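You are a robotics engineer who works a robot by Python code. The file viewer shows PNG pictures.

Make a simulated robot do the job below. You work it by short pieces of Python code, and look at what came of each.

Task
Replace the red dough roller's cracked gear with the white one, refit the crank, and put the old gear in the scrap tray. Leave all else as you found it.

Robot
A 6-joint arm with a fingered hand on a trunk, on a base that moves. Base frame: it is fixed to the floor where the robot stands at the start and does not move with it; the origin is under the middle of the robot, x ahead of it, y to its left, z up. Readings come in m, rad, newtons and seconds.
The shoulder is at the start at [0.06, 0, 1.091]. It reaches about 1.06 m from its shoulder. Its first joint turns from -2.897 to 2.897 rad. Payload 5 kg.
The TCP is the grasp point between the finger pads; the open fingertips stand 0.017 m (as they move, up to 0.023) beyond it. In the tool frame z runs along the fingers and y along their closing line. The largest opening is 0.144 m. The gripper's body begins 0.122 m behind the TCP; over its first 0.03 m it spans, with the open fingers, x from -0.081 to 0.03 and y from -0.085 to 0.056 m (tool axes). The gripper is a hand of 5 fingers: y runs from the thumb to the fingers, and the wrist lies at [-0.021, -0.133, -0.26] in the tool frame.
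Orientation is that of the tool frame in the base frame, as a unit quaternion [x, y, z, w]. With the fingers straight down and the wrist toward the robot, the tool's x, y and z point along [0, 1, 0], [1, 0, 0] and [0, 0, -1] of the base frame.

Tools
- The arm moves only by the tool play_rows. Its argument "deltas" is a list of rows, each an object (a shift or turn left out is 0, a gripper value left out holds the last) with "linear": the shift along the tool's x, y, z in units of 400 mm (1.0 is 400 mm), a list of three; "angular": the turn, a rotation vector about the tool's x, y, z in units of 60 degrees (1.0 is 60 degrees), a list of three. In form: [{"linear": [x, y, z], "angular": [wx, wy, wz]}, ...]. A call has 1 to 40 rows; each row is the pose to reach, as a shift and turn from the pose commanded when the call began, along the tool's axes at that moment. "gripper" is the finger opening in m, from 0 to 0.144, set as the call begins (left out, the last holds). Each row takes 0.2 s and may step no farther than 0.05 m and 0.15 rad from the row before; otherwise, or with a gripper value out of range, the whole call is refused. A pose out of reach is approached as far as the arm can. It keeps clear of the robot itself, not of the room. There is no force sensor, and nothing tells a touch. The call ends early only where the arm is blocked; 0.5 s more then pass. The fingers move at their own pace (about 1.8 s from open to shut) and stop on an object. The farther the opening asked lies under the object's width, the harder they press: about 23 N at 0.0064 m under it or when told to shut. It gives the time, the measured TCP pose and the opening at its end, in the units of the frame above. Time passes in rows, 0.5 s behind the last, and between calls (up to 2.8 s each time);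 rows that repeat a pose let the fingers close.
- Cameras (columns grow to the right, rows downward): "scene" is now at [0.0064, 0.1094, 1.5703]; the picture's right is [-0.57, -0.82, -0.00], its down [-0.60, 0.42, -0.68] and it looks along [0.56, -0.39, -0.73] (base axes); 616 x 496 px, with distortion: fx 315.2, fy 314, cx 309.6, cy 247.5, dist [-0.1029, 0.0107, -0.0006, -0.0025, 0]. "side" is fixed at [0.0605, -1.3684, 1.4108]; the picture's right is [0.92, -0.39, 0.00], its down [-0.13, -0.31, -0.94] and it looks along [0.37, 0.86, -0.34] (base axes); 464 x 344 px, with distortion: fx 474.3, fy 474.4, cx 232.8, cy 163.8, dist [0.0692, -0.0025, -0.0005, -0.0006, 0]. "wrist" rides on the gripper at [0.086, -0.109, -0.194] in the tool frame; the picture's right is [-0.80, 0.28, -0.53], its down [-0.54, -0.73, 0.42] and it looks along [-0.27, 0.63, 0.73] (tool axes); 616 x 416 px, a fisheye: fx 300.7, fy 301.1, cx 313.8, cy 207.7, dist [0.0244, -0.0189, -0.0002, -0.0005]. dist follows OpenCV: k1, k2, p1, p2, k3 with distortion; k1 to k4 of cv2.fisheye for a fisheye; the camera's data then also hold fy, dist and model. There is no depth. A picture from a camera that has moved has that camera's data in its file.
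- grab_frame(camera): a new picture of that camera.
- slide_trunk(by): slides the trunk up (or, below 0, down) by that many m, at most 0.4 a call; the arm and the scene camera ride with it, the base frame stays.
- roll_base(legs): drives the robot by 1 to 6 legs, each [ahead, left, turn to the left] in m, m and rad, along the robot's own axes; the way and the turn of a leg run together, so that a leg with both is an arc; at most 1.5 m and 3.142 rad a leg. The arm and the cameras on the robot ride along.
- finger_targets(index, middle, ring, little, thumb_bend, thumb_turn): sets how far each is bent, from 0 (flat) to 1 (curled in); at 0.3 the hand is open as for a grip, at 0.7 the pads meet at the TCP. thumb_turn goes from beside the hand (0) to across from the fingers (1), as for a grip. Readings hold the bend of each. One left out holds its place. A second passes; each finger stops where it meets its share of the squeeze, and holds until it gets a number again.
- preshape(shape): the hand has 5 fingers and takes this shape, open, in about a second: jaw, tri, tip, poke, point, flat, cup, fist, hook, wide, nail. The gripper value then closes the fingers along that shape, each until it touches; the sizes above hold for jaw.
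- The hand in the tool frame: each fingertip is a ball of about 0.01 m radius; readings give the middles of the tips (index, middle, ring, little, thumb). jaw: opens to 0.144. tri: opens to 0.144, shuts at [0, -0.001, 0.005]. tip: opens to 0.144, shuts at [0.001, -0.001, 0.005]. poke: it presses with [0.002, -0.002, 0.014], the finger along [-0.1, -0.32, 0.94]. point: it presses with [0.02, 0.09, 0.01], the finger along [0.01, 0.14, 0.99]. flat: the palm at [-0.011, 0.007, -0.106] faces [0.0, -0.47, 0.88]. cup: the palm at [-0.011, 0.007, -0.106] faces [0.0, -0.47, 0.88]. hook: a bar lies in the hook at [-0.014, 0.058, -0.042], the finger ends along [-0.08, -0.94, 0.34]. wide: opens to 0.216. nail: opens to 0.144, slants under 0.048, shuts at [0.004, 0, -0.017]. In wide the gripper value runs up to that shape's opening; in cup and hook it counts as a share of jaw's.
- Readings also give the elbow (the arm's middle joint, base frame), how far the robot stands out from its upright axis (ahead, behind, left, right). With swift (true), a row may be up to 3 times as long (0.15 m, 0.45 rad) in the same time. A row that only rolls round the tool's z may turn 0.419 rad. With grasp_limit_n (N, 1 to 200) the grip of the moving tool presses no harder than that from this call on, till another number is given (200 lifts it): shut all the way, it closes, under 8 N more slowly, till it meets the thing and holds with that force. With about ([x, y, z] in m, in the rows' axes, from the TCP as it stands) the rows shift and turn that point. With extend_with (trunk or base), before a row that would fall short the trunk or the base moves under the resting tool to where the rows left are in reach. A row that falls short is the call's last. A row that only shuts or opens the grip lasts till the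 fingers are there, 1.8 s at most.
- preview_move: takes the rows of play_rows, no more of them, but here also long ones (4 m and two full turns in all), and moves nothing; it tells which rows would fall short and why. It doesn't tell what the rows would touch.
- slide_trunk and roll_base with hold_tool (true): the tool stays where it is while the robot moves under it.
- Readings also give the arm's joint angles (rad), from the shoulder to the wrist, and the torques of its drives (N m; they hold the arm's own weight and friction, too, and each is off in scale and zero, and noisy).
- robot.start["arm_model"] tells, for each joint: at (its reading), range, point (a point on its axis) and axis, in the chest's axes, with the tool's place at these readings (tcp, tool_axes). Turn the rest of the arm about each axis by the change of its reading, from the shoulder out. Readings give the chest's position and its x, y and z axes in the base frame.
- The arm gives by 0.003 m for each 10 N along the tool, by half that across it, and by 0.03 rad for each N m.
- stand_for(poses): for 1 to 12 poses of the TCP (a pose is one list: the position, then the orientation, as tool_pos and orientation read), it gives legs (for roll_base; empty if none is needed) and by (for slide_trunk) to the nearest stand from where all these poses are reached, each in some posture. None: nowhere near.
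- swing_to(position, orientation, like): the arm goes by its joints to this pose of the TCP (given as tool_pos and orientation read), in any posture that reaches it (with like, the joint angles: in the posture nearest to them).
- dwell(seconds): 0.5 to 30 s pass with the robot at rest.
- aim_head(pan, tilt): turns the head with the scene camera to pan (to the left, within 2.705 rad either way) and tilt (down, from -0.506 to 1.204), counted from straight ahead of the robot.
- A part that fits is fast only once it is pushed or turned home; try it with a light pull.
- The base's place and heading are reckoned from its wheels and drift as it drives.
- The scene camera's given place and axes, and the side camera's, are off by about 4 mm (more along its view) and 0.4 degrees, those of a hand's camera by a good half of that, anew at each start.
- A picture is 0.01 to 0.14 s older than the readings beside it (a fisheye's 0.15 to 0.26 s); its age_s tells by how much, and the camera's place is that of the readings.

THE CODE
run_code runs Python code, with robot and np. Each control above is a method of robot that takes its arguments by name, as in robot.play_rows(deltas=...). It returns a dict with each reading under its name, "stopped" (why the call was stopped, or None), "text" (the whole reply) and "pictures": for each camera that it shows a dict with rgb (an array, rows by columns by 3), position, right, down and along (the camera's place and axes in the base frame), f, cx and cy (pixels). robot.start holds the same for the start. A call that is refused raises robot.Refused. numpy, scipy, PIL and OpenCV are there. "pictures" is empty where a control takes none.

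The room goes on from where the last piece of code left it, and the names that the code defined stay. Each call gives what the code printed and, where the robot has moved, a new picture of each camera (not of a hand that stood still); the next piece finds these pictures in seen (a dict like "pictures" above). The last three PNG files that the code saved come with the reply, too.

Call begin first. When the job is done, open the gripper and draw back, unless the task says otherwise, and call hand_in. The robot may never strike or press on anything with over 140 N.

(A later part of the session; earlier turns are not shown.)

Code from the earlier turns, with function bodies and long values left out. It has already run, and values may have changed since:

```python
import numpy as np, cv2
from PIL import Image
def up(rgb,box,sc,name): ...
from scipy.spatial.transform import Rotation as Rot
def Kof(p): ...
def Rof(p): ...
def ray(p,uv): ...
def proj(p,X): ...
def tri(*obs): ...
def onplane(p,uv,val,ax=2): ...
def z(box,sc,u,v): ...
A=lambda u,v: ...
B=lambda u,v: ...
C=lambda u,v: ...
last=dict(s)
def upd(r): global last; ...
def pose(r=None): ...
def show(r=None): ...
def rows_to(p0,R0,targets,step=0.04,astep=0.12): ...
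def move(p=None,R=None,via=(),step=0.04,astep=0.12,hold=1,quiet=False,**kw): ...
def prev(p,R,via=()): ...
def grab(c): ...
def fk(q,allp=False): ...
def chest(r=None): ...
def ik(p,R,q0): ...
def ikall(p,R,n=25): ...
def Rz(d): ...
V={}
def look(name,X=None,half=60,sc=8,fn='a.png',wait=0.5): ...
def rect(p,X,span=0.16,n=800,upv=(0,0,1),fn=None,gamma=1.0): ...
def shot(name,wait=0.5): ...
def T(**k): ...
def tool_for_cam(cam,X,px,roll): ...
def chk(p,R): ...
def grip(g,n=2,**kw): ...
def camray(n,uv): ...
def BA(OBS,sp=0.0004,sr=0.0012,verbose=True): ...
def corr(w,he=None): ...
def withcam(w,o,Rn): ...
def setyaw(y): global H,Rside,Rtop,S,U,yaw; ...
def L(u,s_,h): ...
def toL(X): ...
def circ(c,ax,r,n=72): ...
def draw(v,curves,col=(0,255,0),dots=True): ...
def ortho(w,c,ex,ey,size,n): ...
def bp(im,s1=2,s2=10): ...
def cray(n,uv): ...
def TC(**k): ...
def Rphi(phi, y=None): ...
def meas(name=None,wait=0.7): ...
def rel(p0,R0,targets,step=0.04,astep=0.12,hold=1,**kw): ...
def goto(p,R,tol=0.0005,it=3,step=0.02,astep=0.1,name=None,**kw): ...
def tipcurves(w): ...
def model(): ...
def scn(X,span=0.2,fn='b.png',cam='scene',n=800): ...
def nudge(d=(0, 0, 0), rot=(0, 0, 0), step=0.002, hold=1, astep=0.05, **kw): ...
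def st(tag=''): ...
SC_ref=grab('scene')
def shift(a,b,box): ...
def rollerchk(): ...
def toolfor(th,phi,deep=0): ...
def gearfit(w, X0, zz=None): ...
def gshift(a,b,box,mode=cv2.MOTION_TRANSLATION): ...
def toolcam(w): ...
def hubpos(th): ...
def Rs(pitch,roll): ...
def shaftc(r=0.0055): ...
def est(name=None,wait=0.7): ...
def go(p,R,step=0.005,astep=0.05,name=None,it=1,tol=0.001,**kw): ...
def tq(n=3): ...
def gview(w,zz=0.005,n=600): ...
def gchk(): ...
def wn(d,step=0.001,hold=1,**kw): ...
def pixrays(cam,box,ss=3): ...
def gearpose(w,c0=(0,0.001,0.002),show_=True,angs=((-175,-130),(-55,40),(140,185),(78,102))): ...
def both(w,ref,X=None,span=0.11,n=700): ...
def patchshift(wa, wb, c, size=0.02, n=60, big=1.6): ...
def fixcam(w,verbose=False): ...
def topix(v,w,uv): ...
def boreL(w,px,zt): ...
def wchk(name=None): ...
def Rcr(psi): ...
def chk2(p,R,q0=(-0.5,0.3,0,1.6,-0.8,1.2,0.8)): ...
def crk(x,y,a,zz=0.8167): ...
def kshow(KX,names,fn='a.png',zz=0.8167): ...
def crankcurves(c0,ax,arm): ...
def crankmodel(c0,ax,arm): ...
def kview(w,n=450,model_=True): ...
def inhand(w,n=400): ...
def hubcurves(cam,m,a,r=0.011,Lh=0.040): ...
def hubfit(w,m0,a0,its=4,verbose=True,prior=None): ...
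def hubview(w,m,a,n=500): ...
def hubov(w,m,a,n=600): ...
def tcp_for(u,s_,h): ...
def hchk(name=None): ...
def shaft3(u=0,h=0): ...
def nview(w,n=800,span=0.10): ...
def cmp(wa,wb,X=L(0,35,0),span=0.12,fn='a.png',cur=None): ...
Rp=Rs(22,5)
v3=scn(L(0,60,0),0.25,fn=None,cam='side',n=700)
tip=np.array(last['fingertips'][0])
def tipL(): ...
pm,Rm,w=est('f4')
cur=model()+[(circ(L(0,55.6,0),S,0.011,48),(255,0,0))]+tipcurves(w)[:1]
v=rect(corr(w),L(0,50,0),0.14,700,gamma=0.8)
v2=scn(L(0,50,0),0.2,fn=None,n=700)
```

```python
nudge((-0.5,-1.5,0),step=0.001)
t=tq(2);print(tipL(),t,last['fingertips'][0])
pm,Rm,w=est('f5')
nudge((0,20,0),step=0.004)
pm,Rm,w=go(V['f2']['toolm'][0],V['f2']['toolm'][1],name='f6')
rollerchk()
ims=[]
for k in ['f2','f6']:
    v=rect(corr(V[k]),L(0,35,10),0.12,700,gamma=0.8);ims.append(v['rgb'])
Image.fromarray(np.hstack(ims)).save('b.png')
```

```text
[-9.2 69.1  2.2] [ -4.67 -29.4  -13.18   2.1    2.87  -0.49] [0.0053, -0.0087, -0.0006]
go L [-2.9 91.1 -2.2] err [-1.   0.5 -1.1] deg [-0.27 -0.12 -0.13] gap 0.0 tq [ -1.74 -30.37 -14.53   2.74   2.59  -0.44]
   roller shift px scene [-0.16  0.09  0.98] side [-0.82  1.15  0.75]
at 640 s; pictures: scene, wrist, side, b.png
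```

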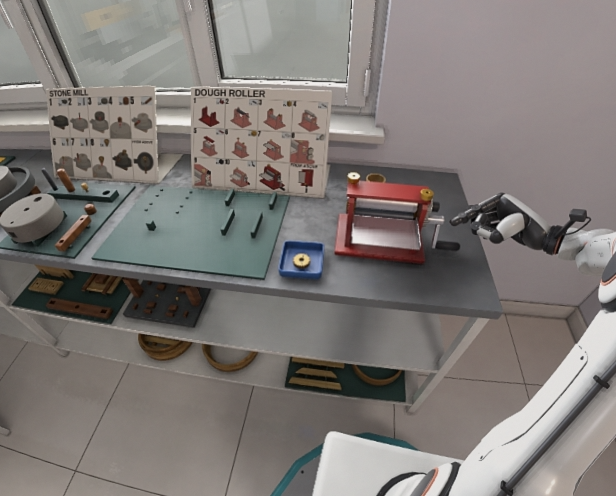

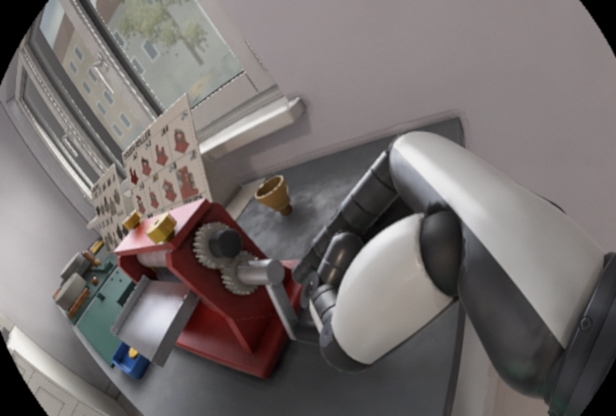

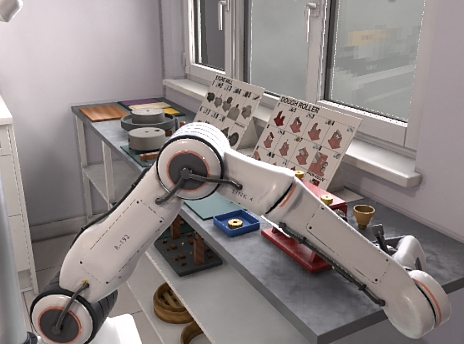

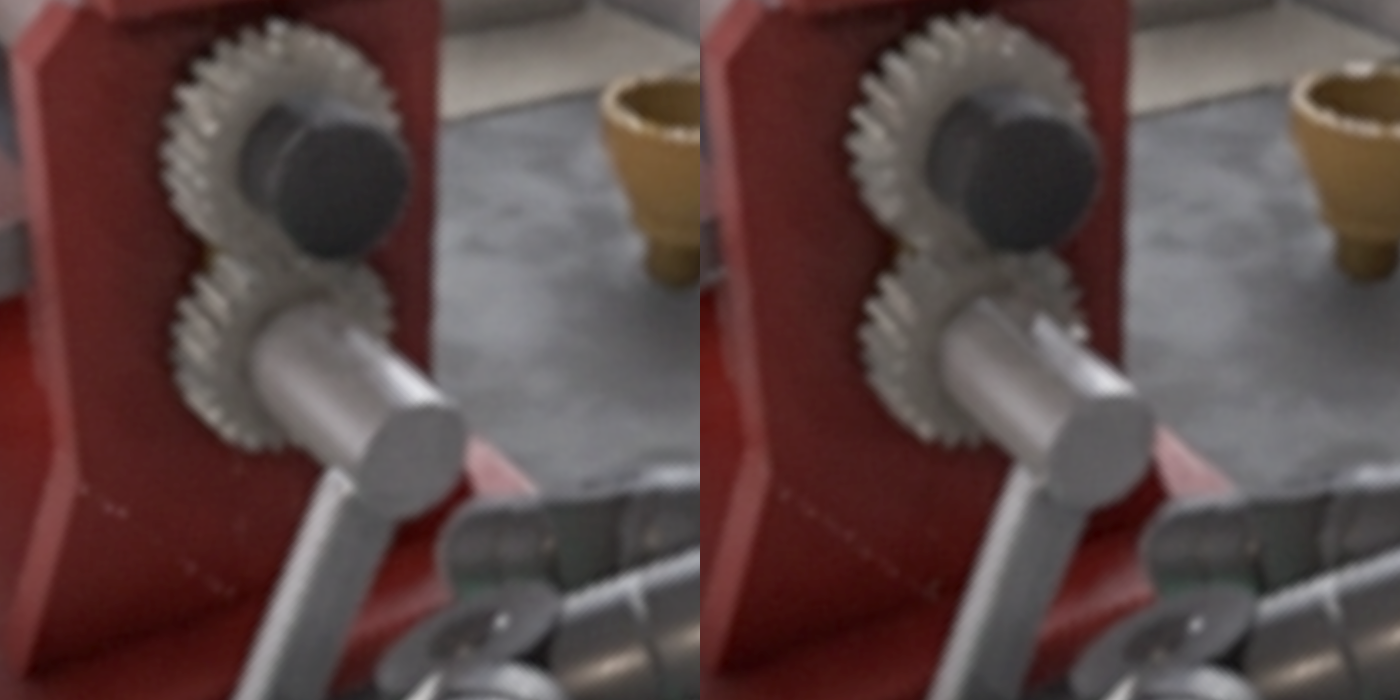

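```python
move(L(0,150,90),Rp,step=0.015,quiet=True)
move(L(0,150,110),Rphi(0),step=0.02,astep=0.08,quiet=True)
upd(robot.preshape(shape='tri'))
grip(0.05,n=8)
st()
for k in ['c0','c1','c2','c3','cp0','cp1','cp2','cp3']:
    p_,R_=V[k]['tool'];print(k,toL(p_).round(1),np.degrees(np.array([U,S,H])@Rot.from_matrix(R_@Rphi(0).T).as_rotvec()).round(1))
move(L(0,90,60),Rphi(-10),step=0.015,quiet=True)
move(L(0,80,5),Rphi(-10),step=0.008,quiet=True)
pm,Rm,w=go(L(0,78,3.5),Rphi(-10),name='f7')
ims=[]
for k in ['c0','f7','c2']:
    v=rect(corr(V[k]),L(0,45,0),0.15,600,upv=U,gamma=0.8);ims.append(draw(v,model()+[(circ(L(0,55.6,0),S,0.011,48),(255,0,0))]))
Image.fromarray(np.hstack(ims)).save('b.png')
```

```text
L [  1.1 149.9 111.4] gap 0.051 tq [ -1.1  -23.74 -19.1    0.86  -1.23  -0.3 ] tips [[11.9, 34.8, 6.1], [-11.9, 34.8, 5.2], [0.1, -37.0, 4.2]]
c0 [-1.5 77.7  3.9] [-0.2 10.2  0.2]
c1 [ 0.5 38.2  5. ] [-0.  10.1  0.2]
c2 [ 1.7 38.7  3.3] [-0.1 10.   0. ]
c3 [-0.6 48.3  3.9] [ 0. 10.  0.]
cp0 [-1.9 55.   4.3] [ 0.1 10.1  0.2]
cp1 [-0.4 64.4  2.8] [ 0.  10.   0.2]
cp2 [-0.4 72.   3.5] [ 0.  10.   0.2]
cp3 [-0.8 78.9  4.7] [ 0.  10.   0.2]
go L [ 1.1 78.2  4.3] err [1.1 0.2 0.8] deg [-0.01  0.   -0.17] gap 0.051 tq [ -1.77 -21.32 -18.76   0.63  -1.58  -0.16]
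at 656 s; pictures: scene, wrist, side, b.png
```

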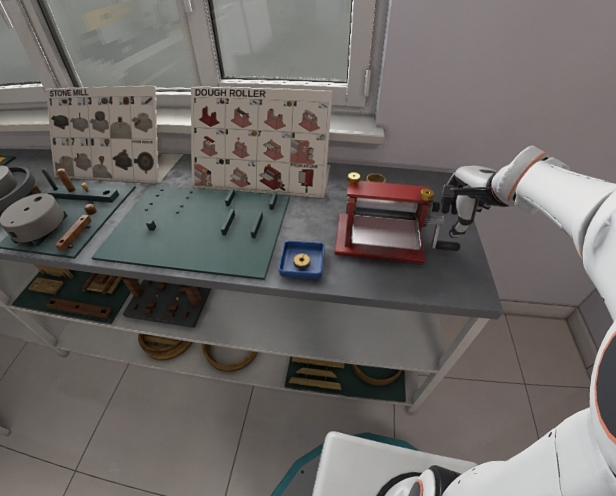

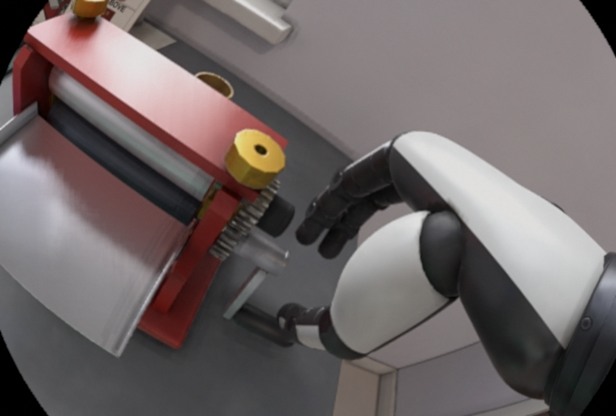

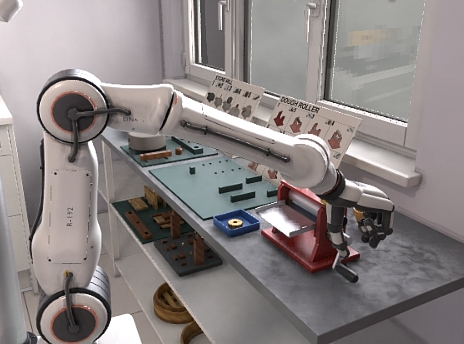

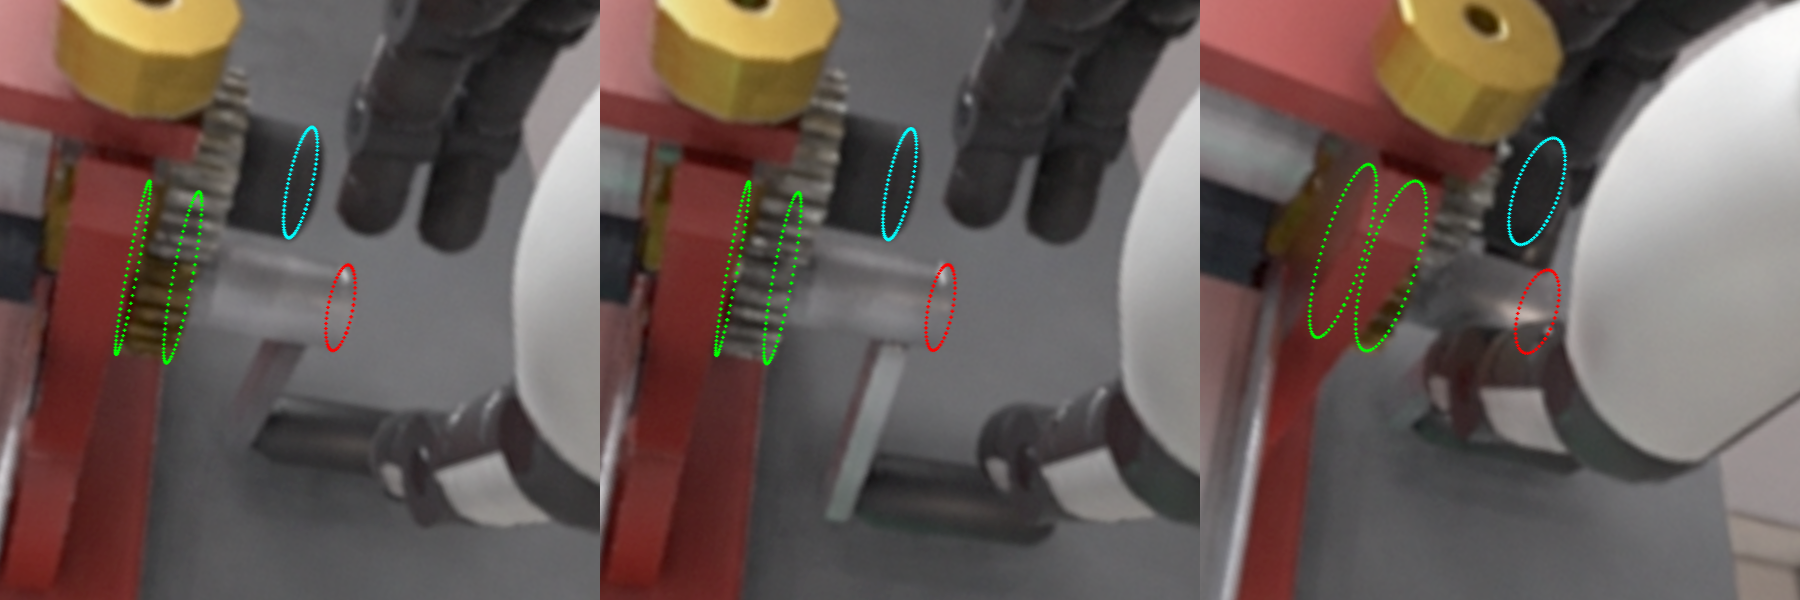

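```python
print('base',tq(2))
move(L(0,42,4),Rphi(-10),step=0.005,quiet=True)
pm,Rm,w=go(L(0.5,39,4),Rphi(-10),name='f8')
print('before',tq(2))
grip(0.0,n=12,grasp_limit_n=8)
st();print('gripped',tq(3))
pm,Rm,w=est('f9')
ims=[]
for k in ['f8','f9']:
    v=rect(corr(V[k]),L(0,45,0),0.15,700,upv=U,gamma=0.7);ims.append(draw(v,model()+[(circ(L(0,55.6,0),S,0.011,48),(255,0,0))]))
Image.fromarray(np.hstack(ims)).save('b.png')
```

```text
base [ -1.33 -20.92 -18.49   0.55  -1.63  -0.22]
go L [-0.1 39.7  4. ] err [-0.6  0.7  0. ] deg [-0.11 -0.13  0.36] gap 0.051 tq [ -1.28 -20.11 -19.37   0.18  -1.8   -0.21]
before [ -1.03 -20.42 -18.64   0.36  -1.78  -0.17]
 L [-0.9 40.6  4.2] gap 0.0162 tq [ -1.51 -20.22 -17.59   0.32  -1.61  -0.2 ] tips [[12.4, 15.6, 6.0], [-11.8, 16.6, 5.9], [0.2, -22.5, 3.8]]
gripped [ -1.41 -19.97 -18.22   0.35  -1.6   -0.25]
at 668 s; pictures: scene, wrist, side, b.png
```

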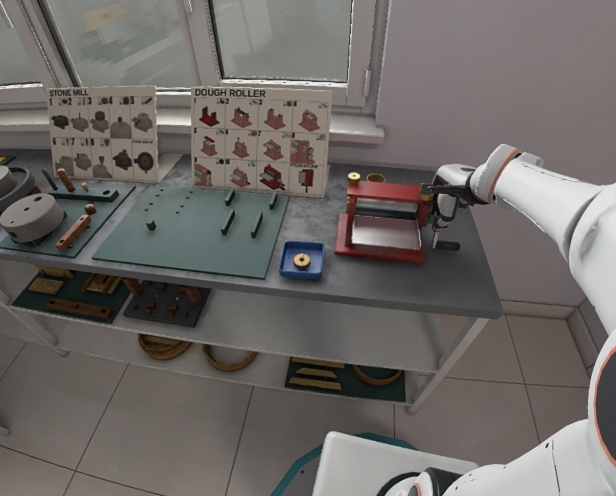

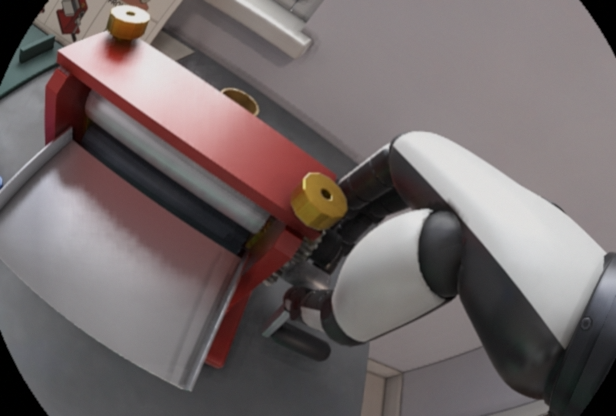

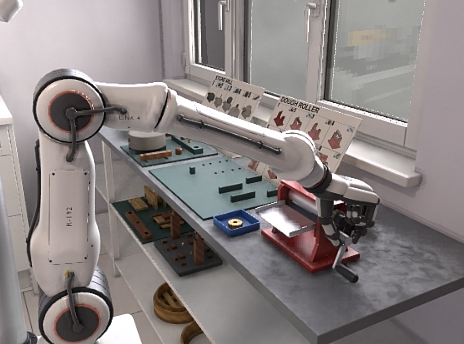

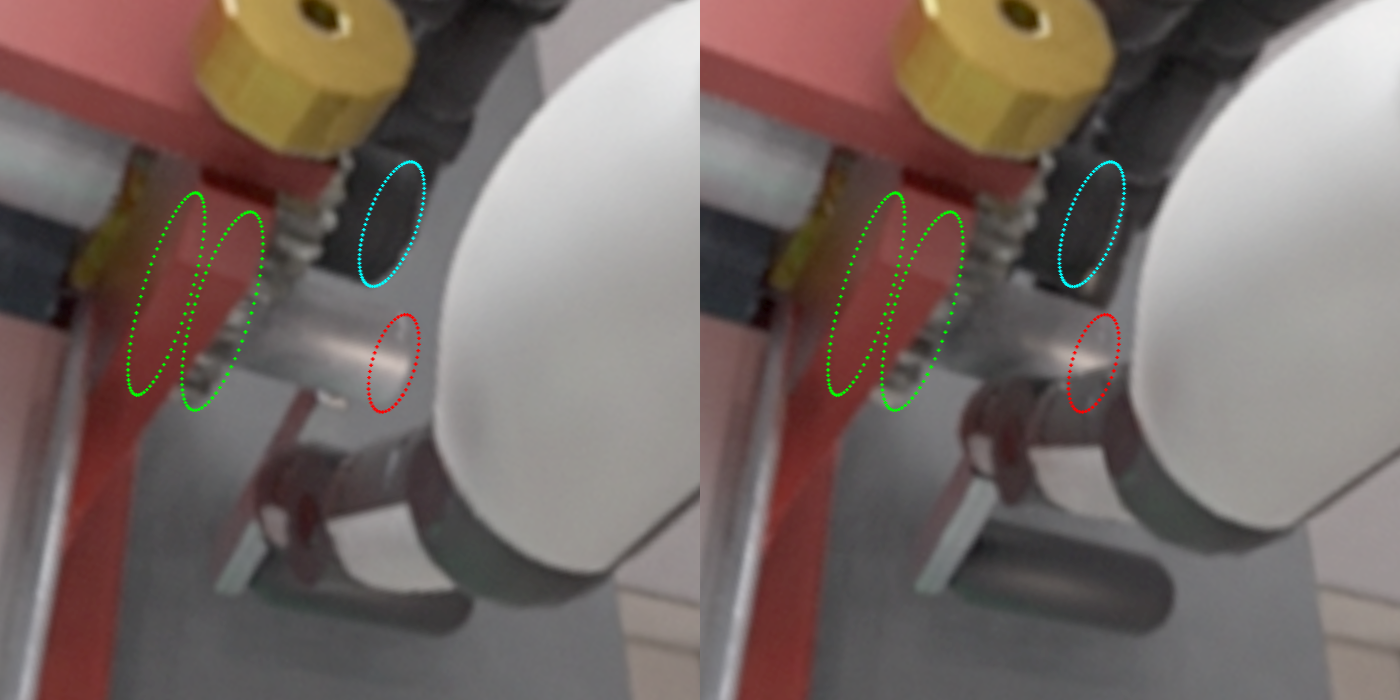

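```python
def relshift(wa,wb):
    out=[]
    for X,sp in [(L(-30,47,-50),0.03),(L(-32,100,-55),0.035),(L(-20,-6,85),0.035),(L(-30,-5,55),0.03),(L(-55,10,-70),0.035)]:
        a=rect(corr(wa),X,sp*1.6,160,upv=U)['rgb'];b=rect(corr(wb),X,sp*1.6,160,upv=U)['rgb']
        a=cv2.cvtColor(a,cv2.COLOR_RGB2GRAY).astype(np.float32);b=cv2.cvtColor(b,cv2.COLOR_RGB2GRAY).astype(np.float32)
        m=cv2.matchTemplate(b,a[30:130,30:130],cv2.TM_CCOEFF_NORMED);_,mx,_,loc=cv2.minMaxLoc(m)
        out.append([(loc[0]-30)*sp*1.6/160*1000,(loc[1]-30)*sp*1.6/160*1000,mx])
    return np.round(out,2).tolist()
for i in range(4):
    nudge((0,1.0,0),step=0.001)
    t=tq(3);pm,Rm,w=est('fp%d'%i)
    print(i,toL(pm).round(1),t,relshift(V['f9'],w))
    if t[0]>0.1: break
ims=[]
for k in ['f9','fp%d'%i]:
    v=rect(corr(V[k]),L(0,45,0),0.15,700,upv=U,gamma=0.7);ims.append(draw(v,model()+[(circ(L(0,55.6,0),S,0.011,48),(255,0,0))]))
Image.fromarray(np.hstack(ims)).save('b.png')
```

```text
0 [ 0.2 40.3  4.1] [ -0.43 -20.58 -18.53   0.07  -2.06  -0.31] [[0.0, 0.0, 0.98], [0.0, 0.0, 1.0], [0.0, 0.0, 0.99], [0.3, 0.0, 0.92], [-0.35, 0.35, 0.99]]
1 [ 0.4 40.   3.5] [  0.21 -19.38 -18.01  -0.2   -2.01  -0.43] [[-1.2, 1.2, 0.99], [-1.4, 1.05, 1.0], [-0.7, 1.4, 0.99], [-0.6, 1.5, 0.94], [-1.4, 1.75, 0.99]]
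at 673 s; pictures: scene, wrist, side, b.png
```

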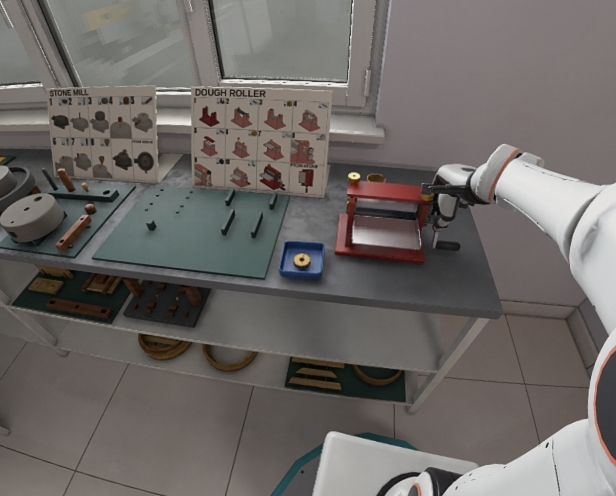

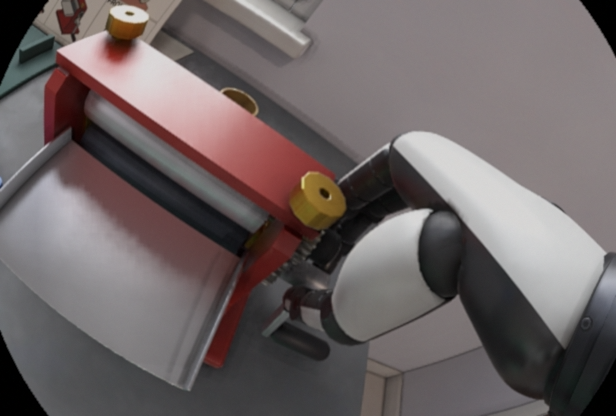

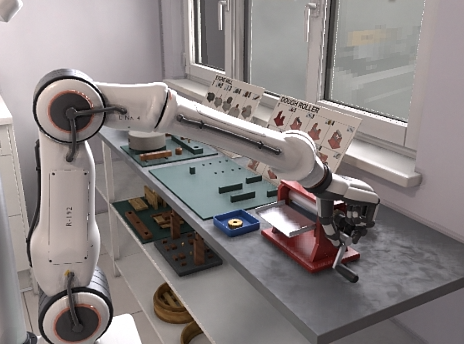

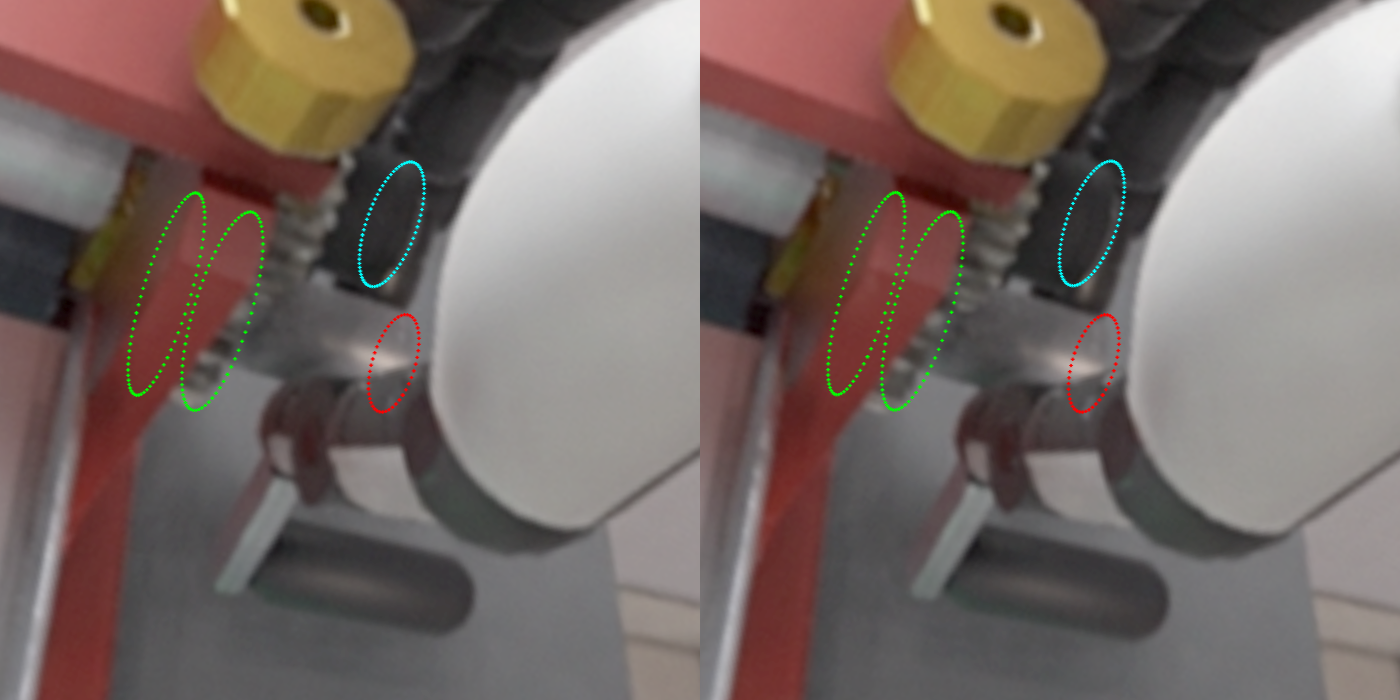

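```python
nudge((0,1.0,0),step=0.001)
t=tq(3);pm,Rm,w=est('fp2')
print('pull',toL(pm).round(1),t,relshift(V['f9'],w))
for i in range(7):
    nudge((0,-1.5,0),step=0.001)
    t=tq(2);pm,Rm,w=est('fq%d'%i)
    print(i,toL(pm).round(1),t,last['finger_gap'],relshift(V['f9'],w))
    if t[0]<-5.0: break
```

```text
pull [ 0.2 40.9  3.5] [  1.55 -19.4  -18.05  -0.58  -2.08  -0.47] [[0.0, 0.9, 0.99], [-0.35, 1.05, 1.0], [0.0, 1.75, 0.97], [0.3, 1.5, 0.92], [-0.7, 1.05, 0.99]]
0 [ 0.3 40.7  3.5] [  0.8  -19.84 -17.79  -0.36  -2.08  -0.51] 0.0152 [[0.0, 0.6, 0.99], [-0.35, 0.7, 1.0], [0.0, 1.75, 0.98], [0.3, 1.5, 0.93], [-0.35, 0.7, 0.98]]
1 [-0.4 39.8  4.3] [ -1.82 -20.54 -18.38   0.32  -1.44  -0.29] 0.0147 [[0.9, 1.2, 0.99], [0.7, 1.4, 1.0], [0.7, 0.7, 0.99], [0.9, 1.2, 0.95], [0.7, 2.45, 0.99]]
2 [-0.9 39.6  4.4] [ -2.62 -20.52 -17.91   0.64  -1.2   -0.18] 0.016 [[0.9, 1.2, 0.99], [0.7, 1.4, 1.0], [0.7, 0.7, 0.99], [0.9, 1.2, 0.92], [1.4, 2.1, 0.99]]
3 [-0.1 38.6  4. ] [ -3.11 -19.81 -17.13   0.8   -0.92  -0.09] 0.0177 [[0.3, 0.3, 0.99], [0.35, 0.35, 0.99], [0.0, -0.35, 0.98], [0.3, 0.0, 0.91], [1.4, -2.1, 0.98]]
4 [-0.4 38.4  3.5] [ -4.47 -20.34 -17.36   1.08  -0.6    0.06] 0.0175 [[0.9, 1.2, 0.99], [0.7, 1.4, 0.99], [1.05, 0.7, 0.95], [0.9, 0.9, 0.88], [2.45, 2.1, 0.98]]
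5 [ 0.3 36.   2.9] [ -5.29 -19.36 -16.64   1.13  -0.39   0.08] 0.0172 [[-0.6, 1.2, 0.98], [-0.7, 1.4, 0.99], [0.0, 0.7, 0.92], [-0.6, 0.6, 0.83], [2.1, -7.7, 0.98]]
at 691 s; pictures: scene, wrist, side
```

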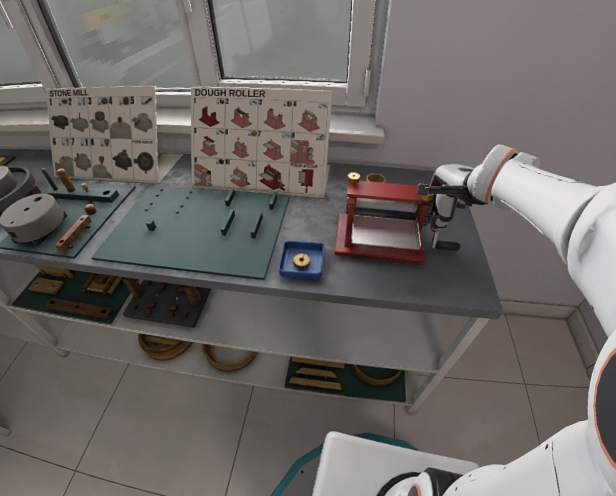

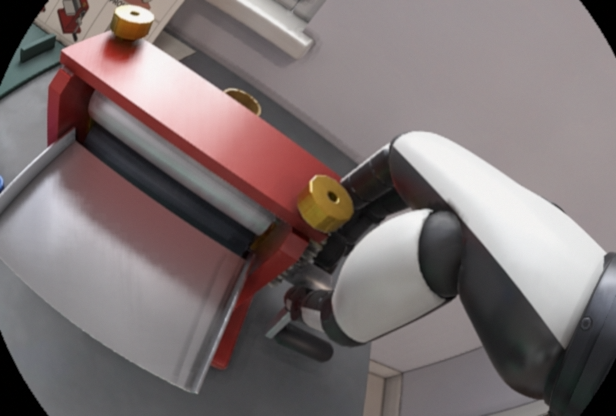

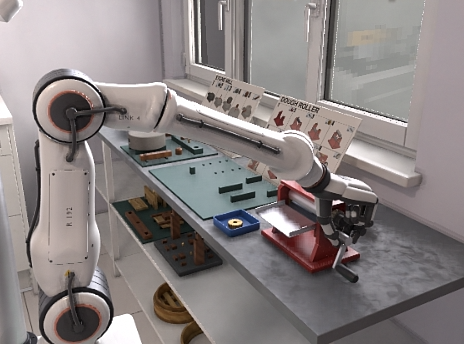

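```python
for i in range(4):
    nudge((0,1.3,0),step=0.001)
    t=tq(2);print(i,t)
    if t[0]>-2.6: break
grip(0.05,n=8,grasp_limit_n=200)
st();print(tq(2))
pm,Rm,w=go(L(0,42,4),Rphi(-10),step=0.003)
move(L(0,80,5),Rphi(-10),step=0.005,quiet=True)
pm,Rm,w=go(L(-1.5,78,3.9),Rphi(-10),name='f10')
ims=[]
for k in ['c0','f10']:
    v=rect(corr(V[k]),L(0,45,0),0.15,700,upv=U,gamma=0.8);ims.append(draw(v,model()+[(circ(L(0,55.6,0),S,0.011,48),(255,0,0))]))
Image.fromarray(np.hstack(ims)).save('b.png')
```

```text
0 [ -4.56 -20.48 -17.21   1.14  -0.66   0.04]
1 [ -3.42 -20.02 -17.84   0.76  -0.92  -0.04]
2 [ -2.   -19.62 -16.87   0.27  -1.11  -0.28]
 L [-0.2 36.6  3.1] gap 0.0501 tq [ -1.79 -20.37 -18.36   0.32  -1.82  -0.13] tips [[11.3, 34.6, 6.0], [-13.3, 35.5, 6.0], [0.5, -37.1, 3.5]]
[ -1.66 -20.41 -18.58   0.34  -1.86  -0.26]
go L [-0.2 42.4  3.4] err [-0.2  0.4 -0.6] deg [-0.11  0.3  -0.11] gap 0.0501 tq [ -1.5  -20.6  -18.85   0.27  -1.92  -0.25]
go L [-3.1 76.8  3. ] err [-1.6 -1.2 -0.9] deg [ 0.28 -0.07 -0.12] gap 0.0501 tq [ -1.74 -20.02 -19.02   0.54  -1.55  -0.26]
at 706 s; pictures: scene, wrist, side, b.png
```

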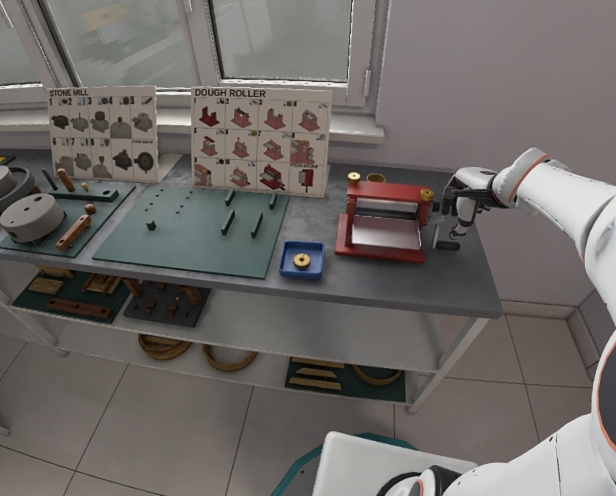

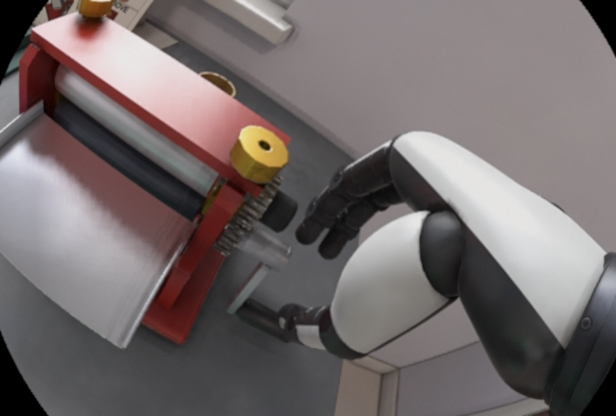

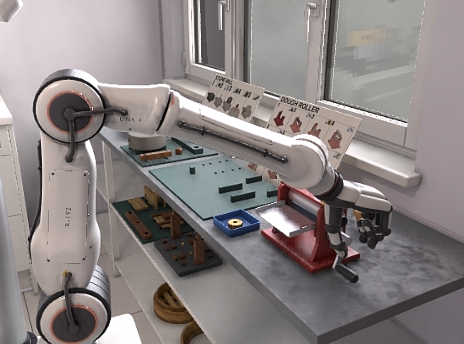

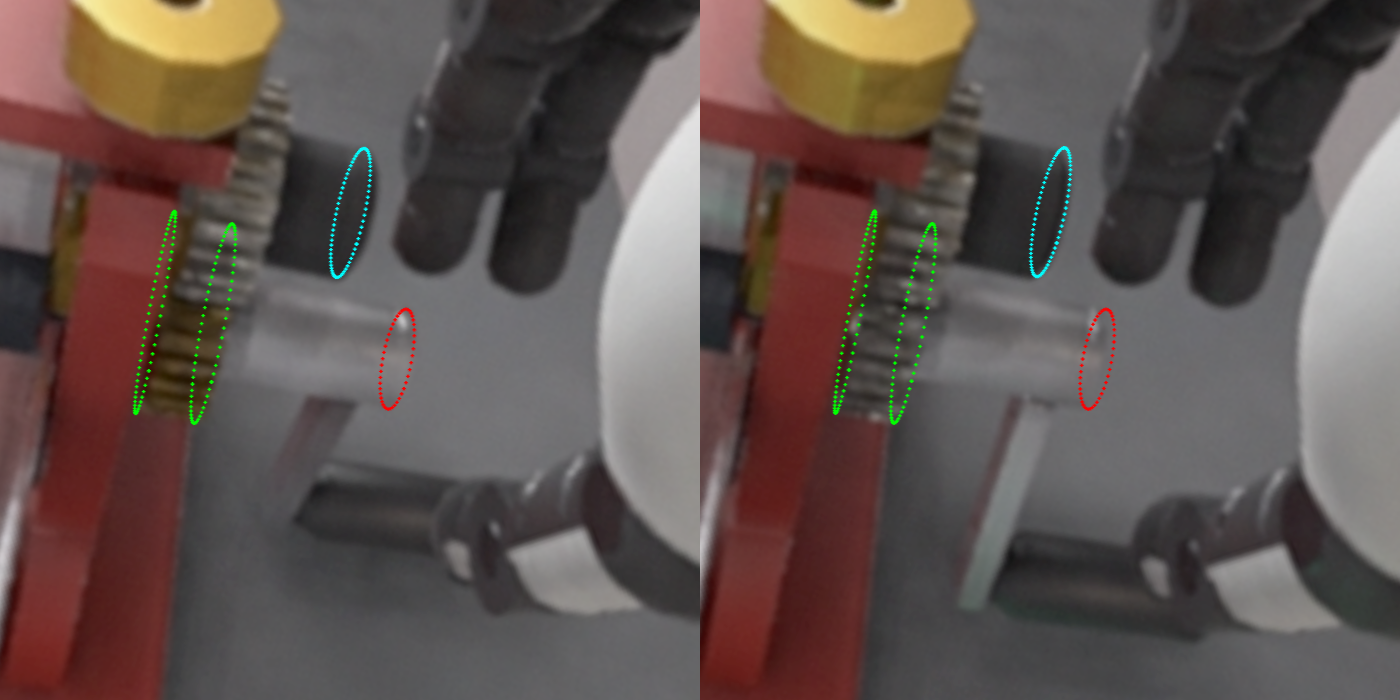

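```python
move(L(0,110,40),Rphi(-10),step=0.01,quiet=True)
move(L(-20,190,190),Rphi(0),step=0.025,quiet=True)
upd(robot.preshape(shape='jaw'))
grip(0.144,n=6)
move(L(-130,230,230),Rphi(0),step=0.025,quiet=True)
upd(robot.dwell(seconds=2))
st()
c,sd=rollerchk()
s0=robot.start['pictures']['side']['rgb']
A=cv2.resize(s0[90:330,60:464],None,fx=2.4,fy=2.4,interpolation=cv2.INTER_CUBIC)
B=cv2.resize(sd['rgb'][90:330,60:464],None,fx=2.4,fy=2.4,interpolation=cv2.INTER_CUBIC)
Image.fromarray(np.vstack([A,B])).save('a.png')
A=cv2.resize(SC_ref['rgb'][80:330,0:520],None,fx=2.4,fy=2.4,interpolation=cv2.INTER_CUBIC)
B=cv2.resize(c['rgb'][80:330,0:520],None,fx=2.4,fy=2.4,interpolation=cv2.INTER_CUBIC)
Image.fromarray(np.vstack([A,B])).save('b.png')
```

```text
L [-129.3  232.9  231.3] gap 0.1426 tq [ -0.71 -18.74 -17.34   1.45  -0.71  -0.25] tips [[9.1, 81.3, 4.7], [-15.9, 82.4, 5.6], [0.0, -82.9, 2.6]]
   roller shift px scene [-0.12  0.02  1.  ] side [-0.28 -0.15  0.99]
at 715 s; pictures: scene, wrist, side, a.png, b.png
```

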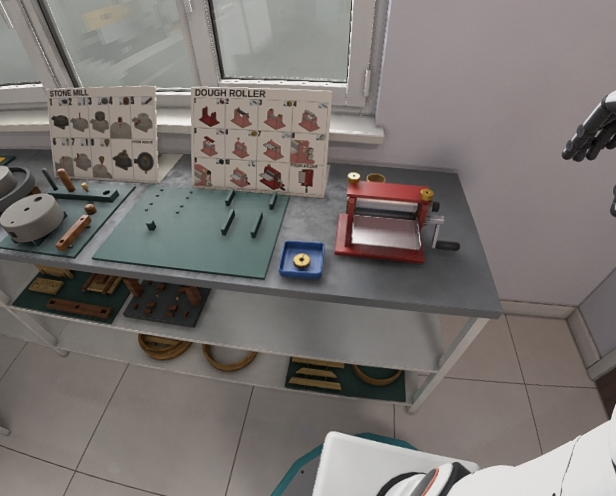

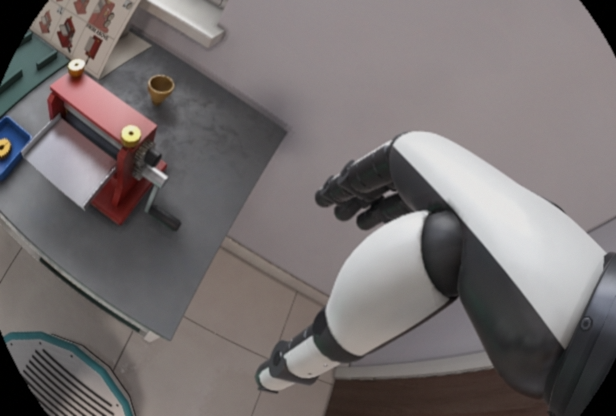

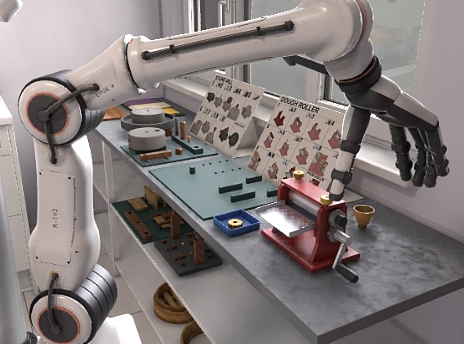

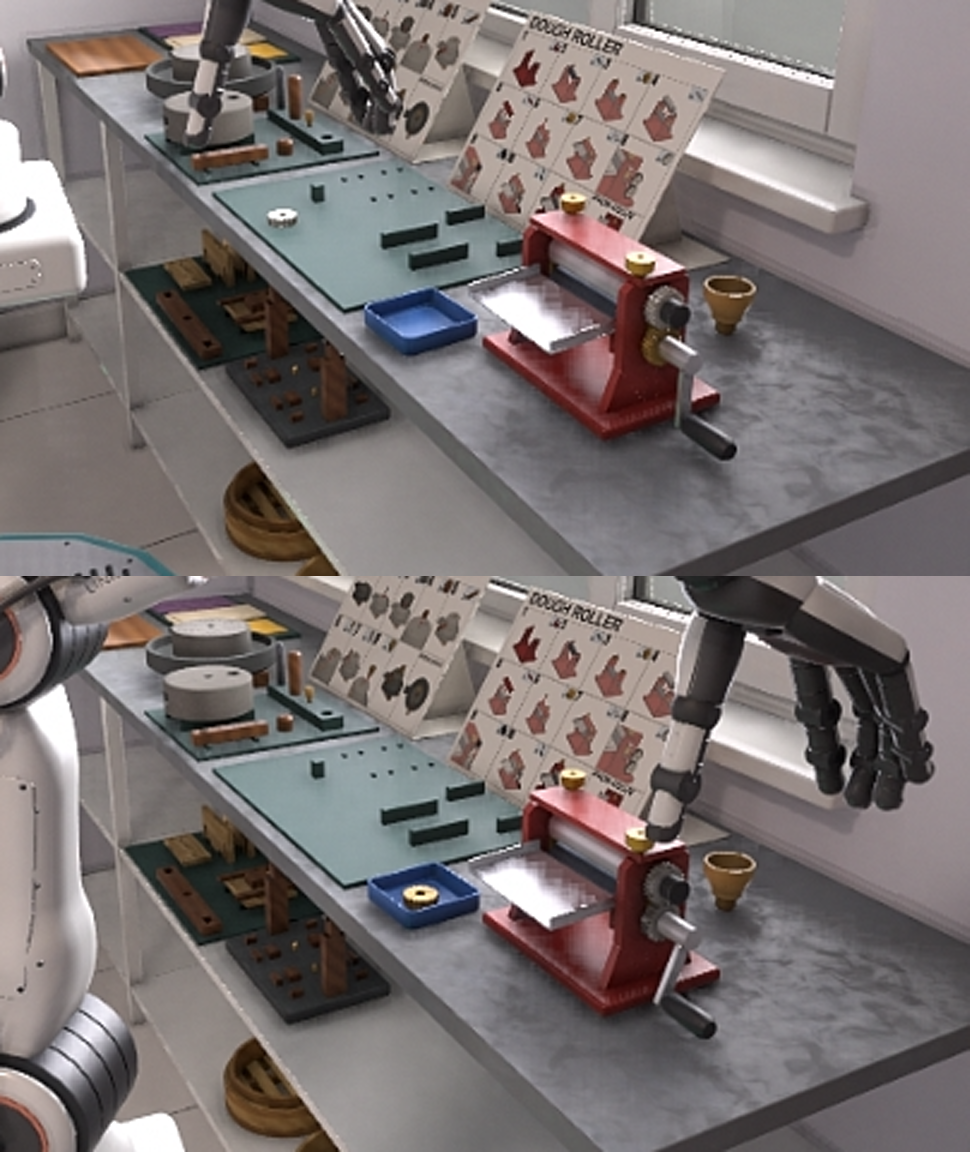

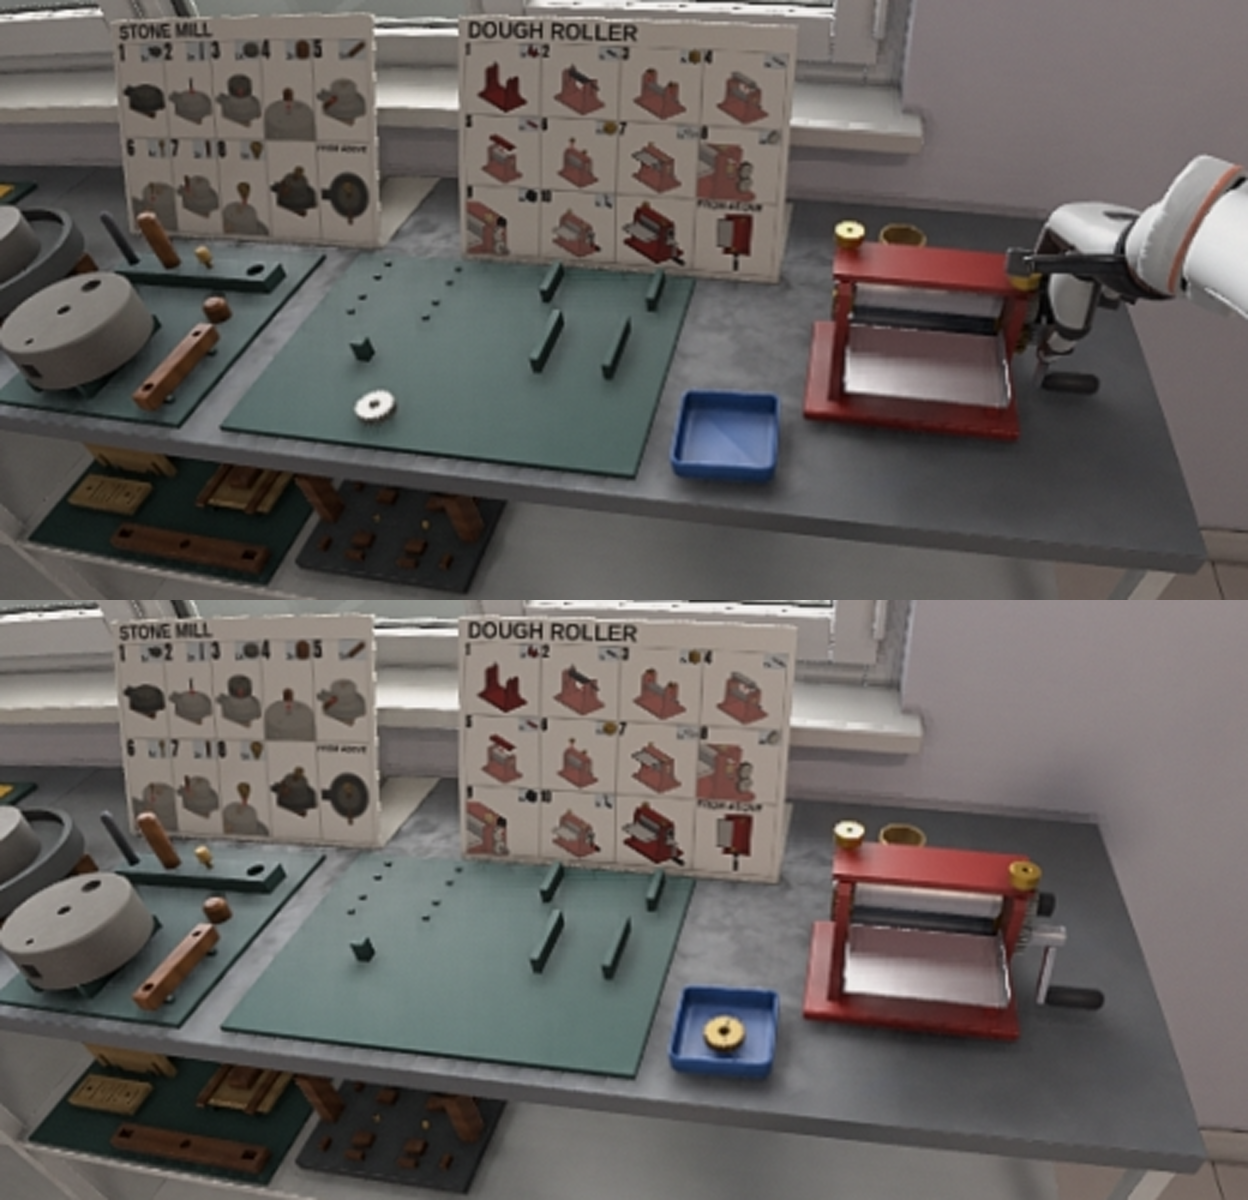

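```python
print(V['cp0'].keys())
# depth of hub end / gear relative to the black cap, original vs now, from near-identical views
def prof(w,u,h,s0,s1):
    ss=np.arange(s0,s1,0.1);c=corr(w);g=cv2.cvtColor(w['rgb'],cv2.COLOR_RGB2GRAY).astype(np.float32)
    out=0
    for du in (-2,-1,0,1,2):
        uv=proj(c,np.array([L(u+du,s_,h) for s_ in ss])).astype(np.float32)
        out=out+cv2.remap(g,uv[None,:,0],uv[None,:,1],cv2.INTER_CUBIC)[0]
    d=np.abs(np.gradient(cv2.GaussianBlur(out[None],(0,0),4)[0]));return round(ss[d.argmax()],1)
for k in ['g5','f1','g6']:
    print(k,'hub end',prof(V[k],0,10,50,62),'cap end',prof(V[k],0,39.3-12,28,42),prof(V[k],8,39.3,28,42))
ims=[]
for k in ['c0','f7','f10']:
    ims.append(rect(corr(V[k]),L(0,28,10),0.085,560,upv=U,gamma=0.7)['rgb'])
Image.fromarray(np.hstack(ims)).save('c.png')
```

```text
dict_keys(['position', 'right', 'down', 'along', 'f', 'cx', 'cy', 'fy', 'dist', 'model', 'age_s', 'rgb', 'tool', 'toolc'])
g5 hub end 55.8 cap end 33.6 30.9
f1 hub end 55.6 cap end 32.9 30.1
g6 hub end 55.8 cap end 34.2 30.0
at 715 s; pictures: c.png
```

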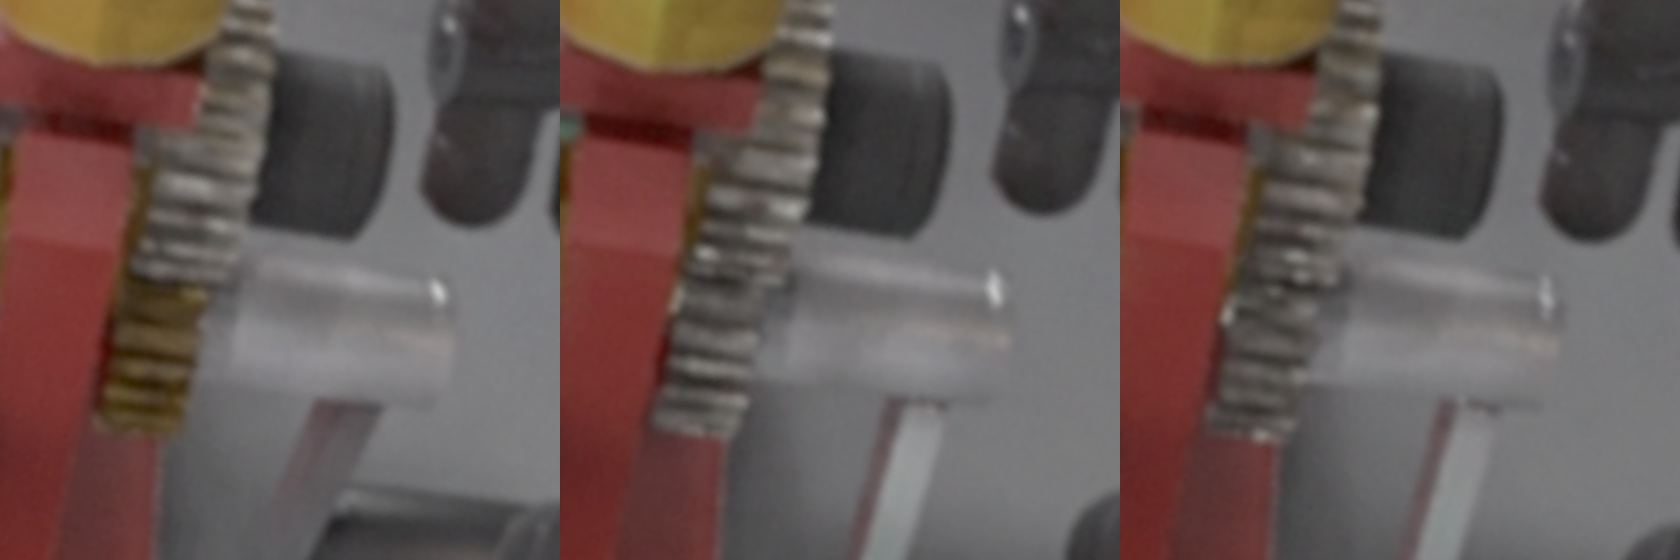

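Request:
hand_in()

```text
Handed in.
```

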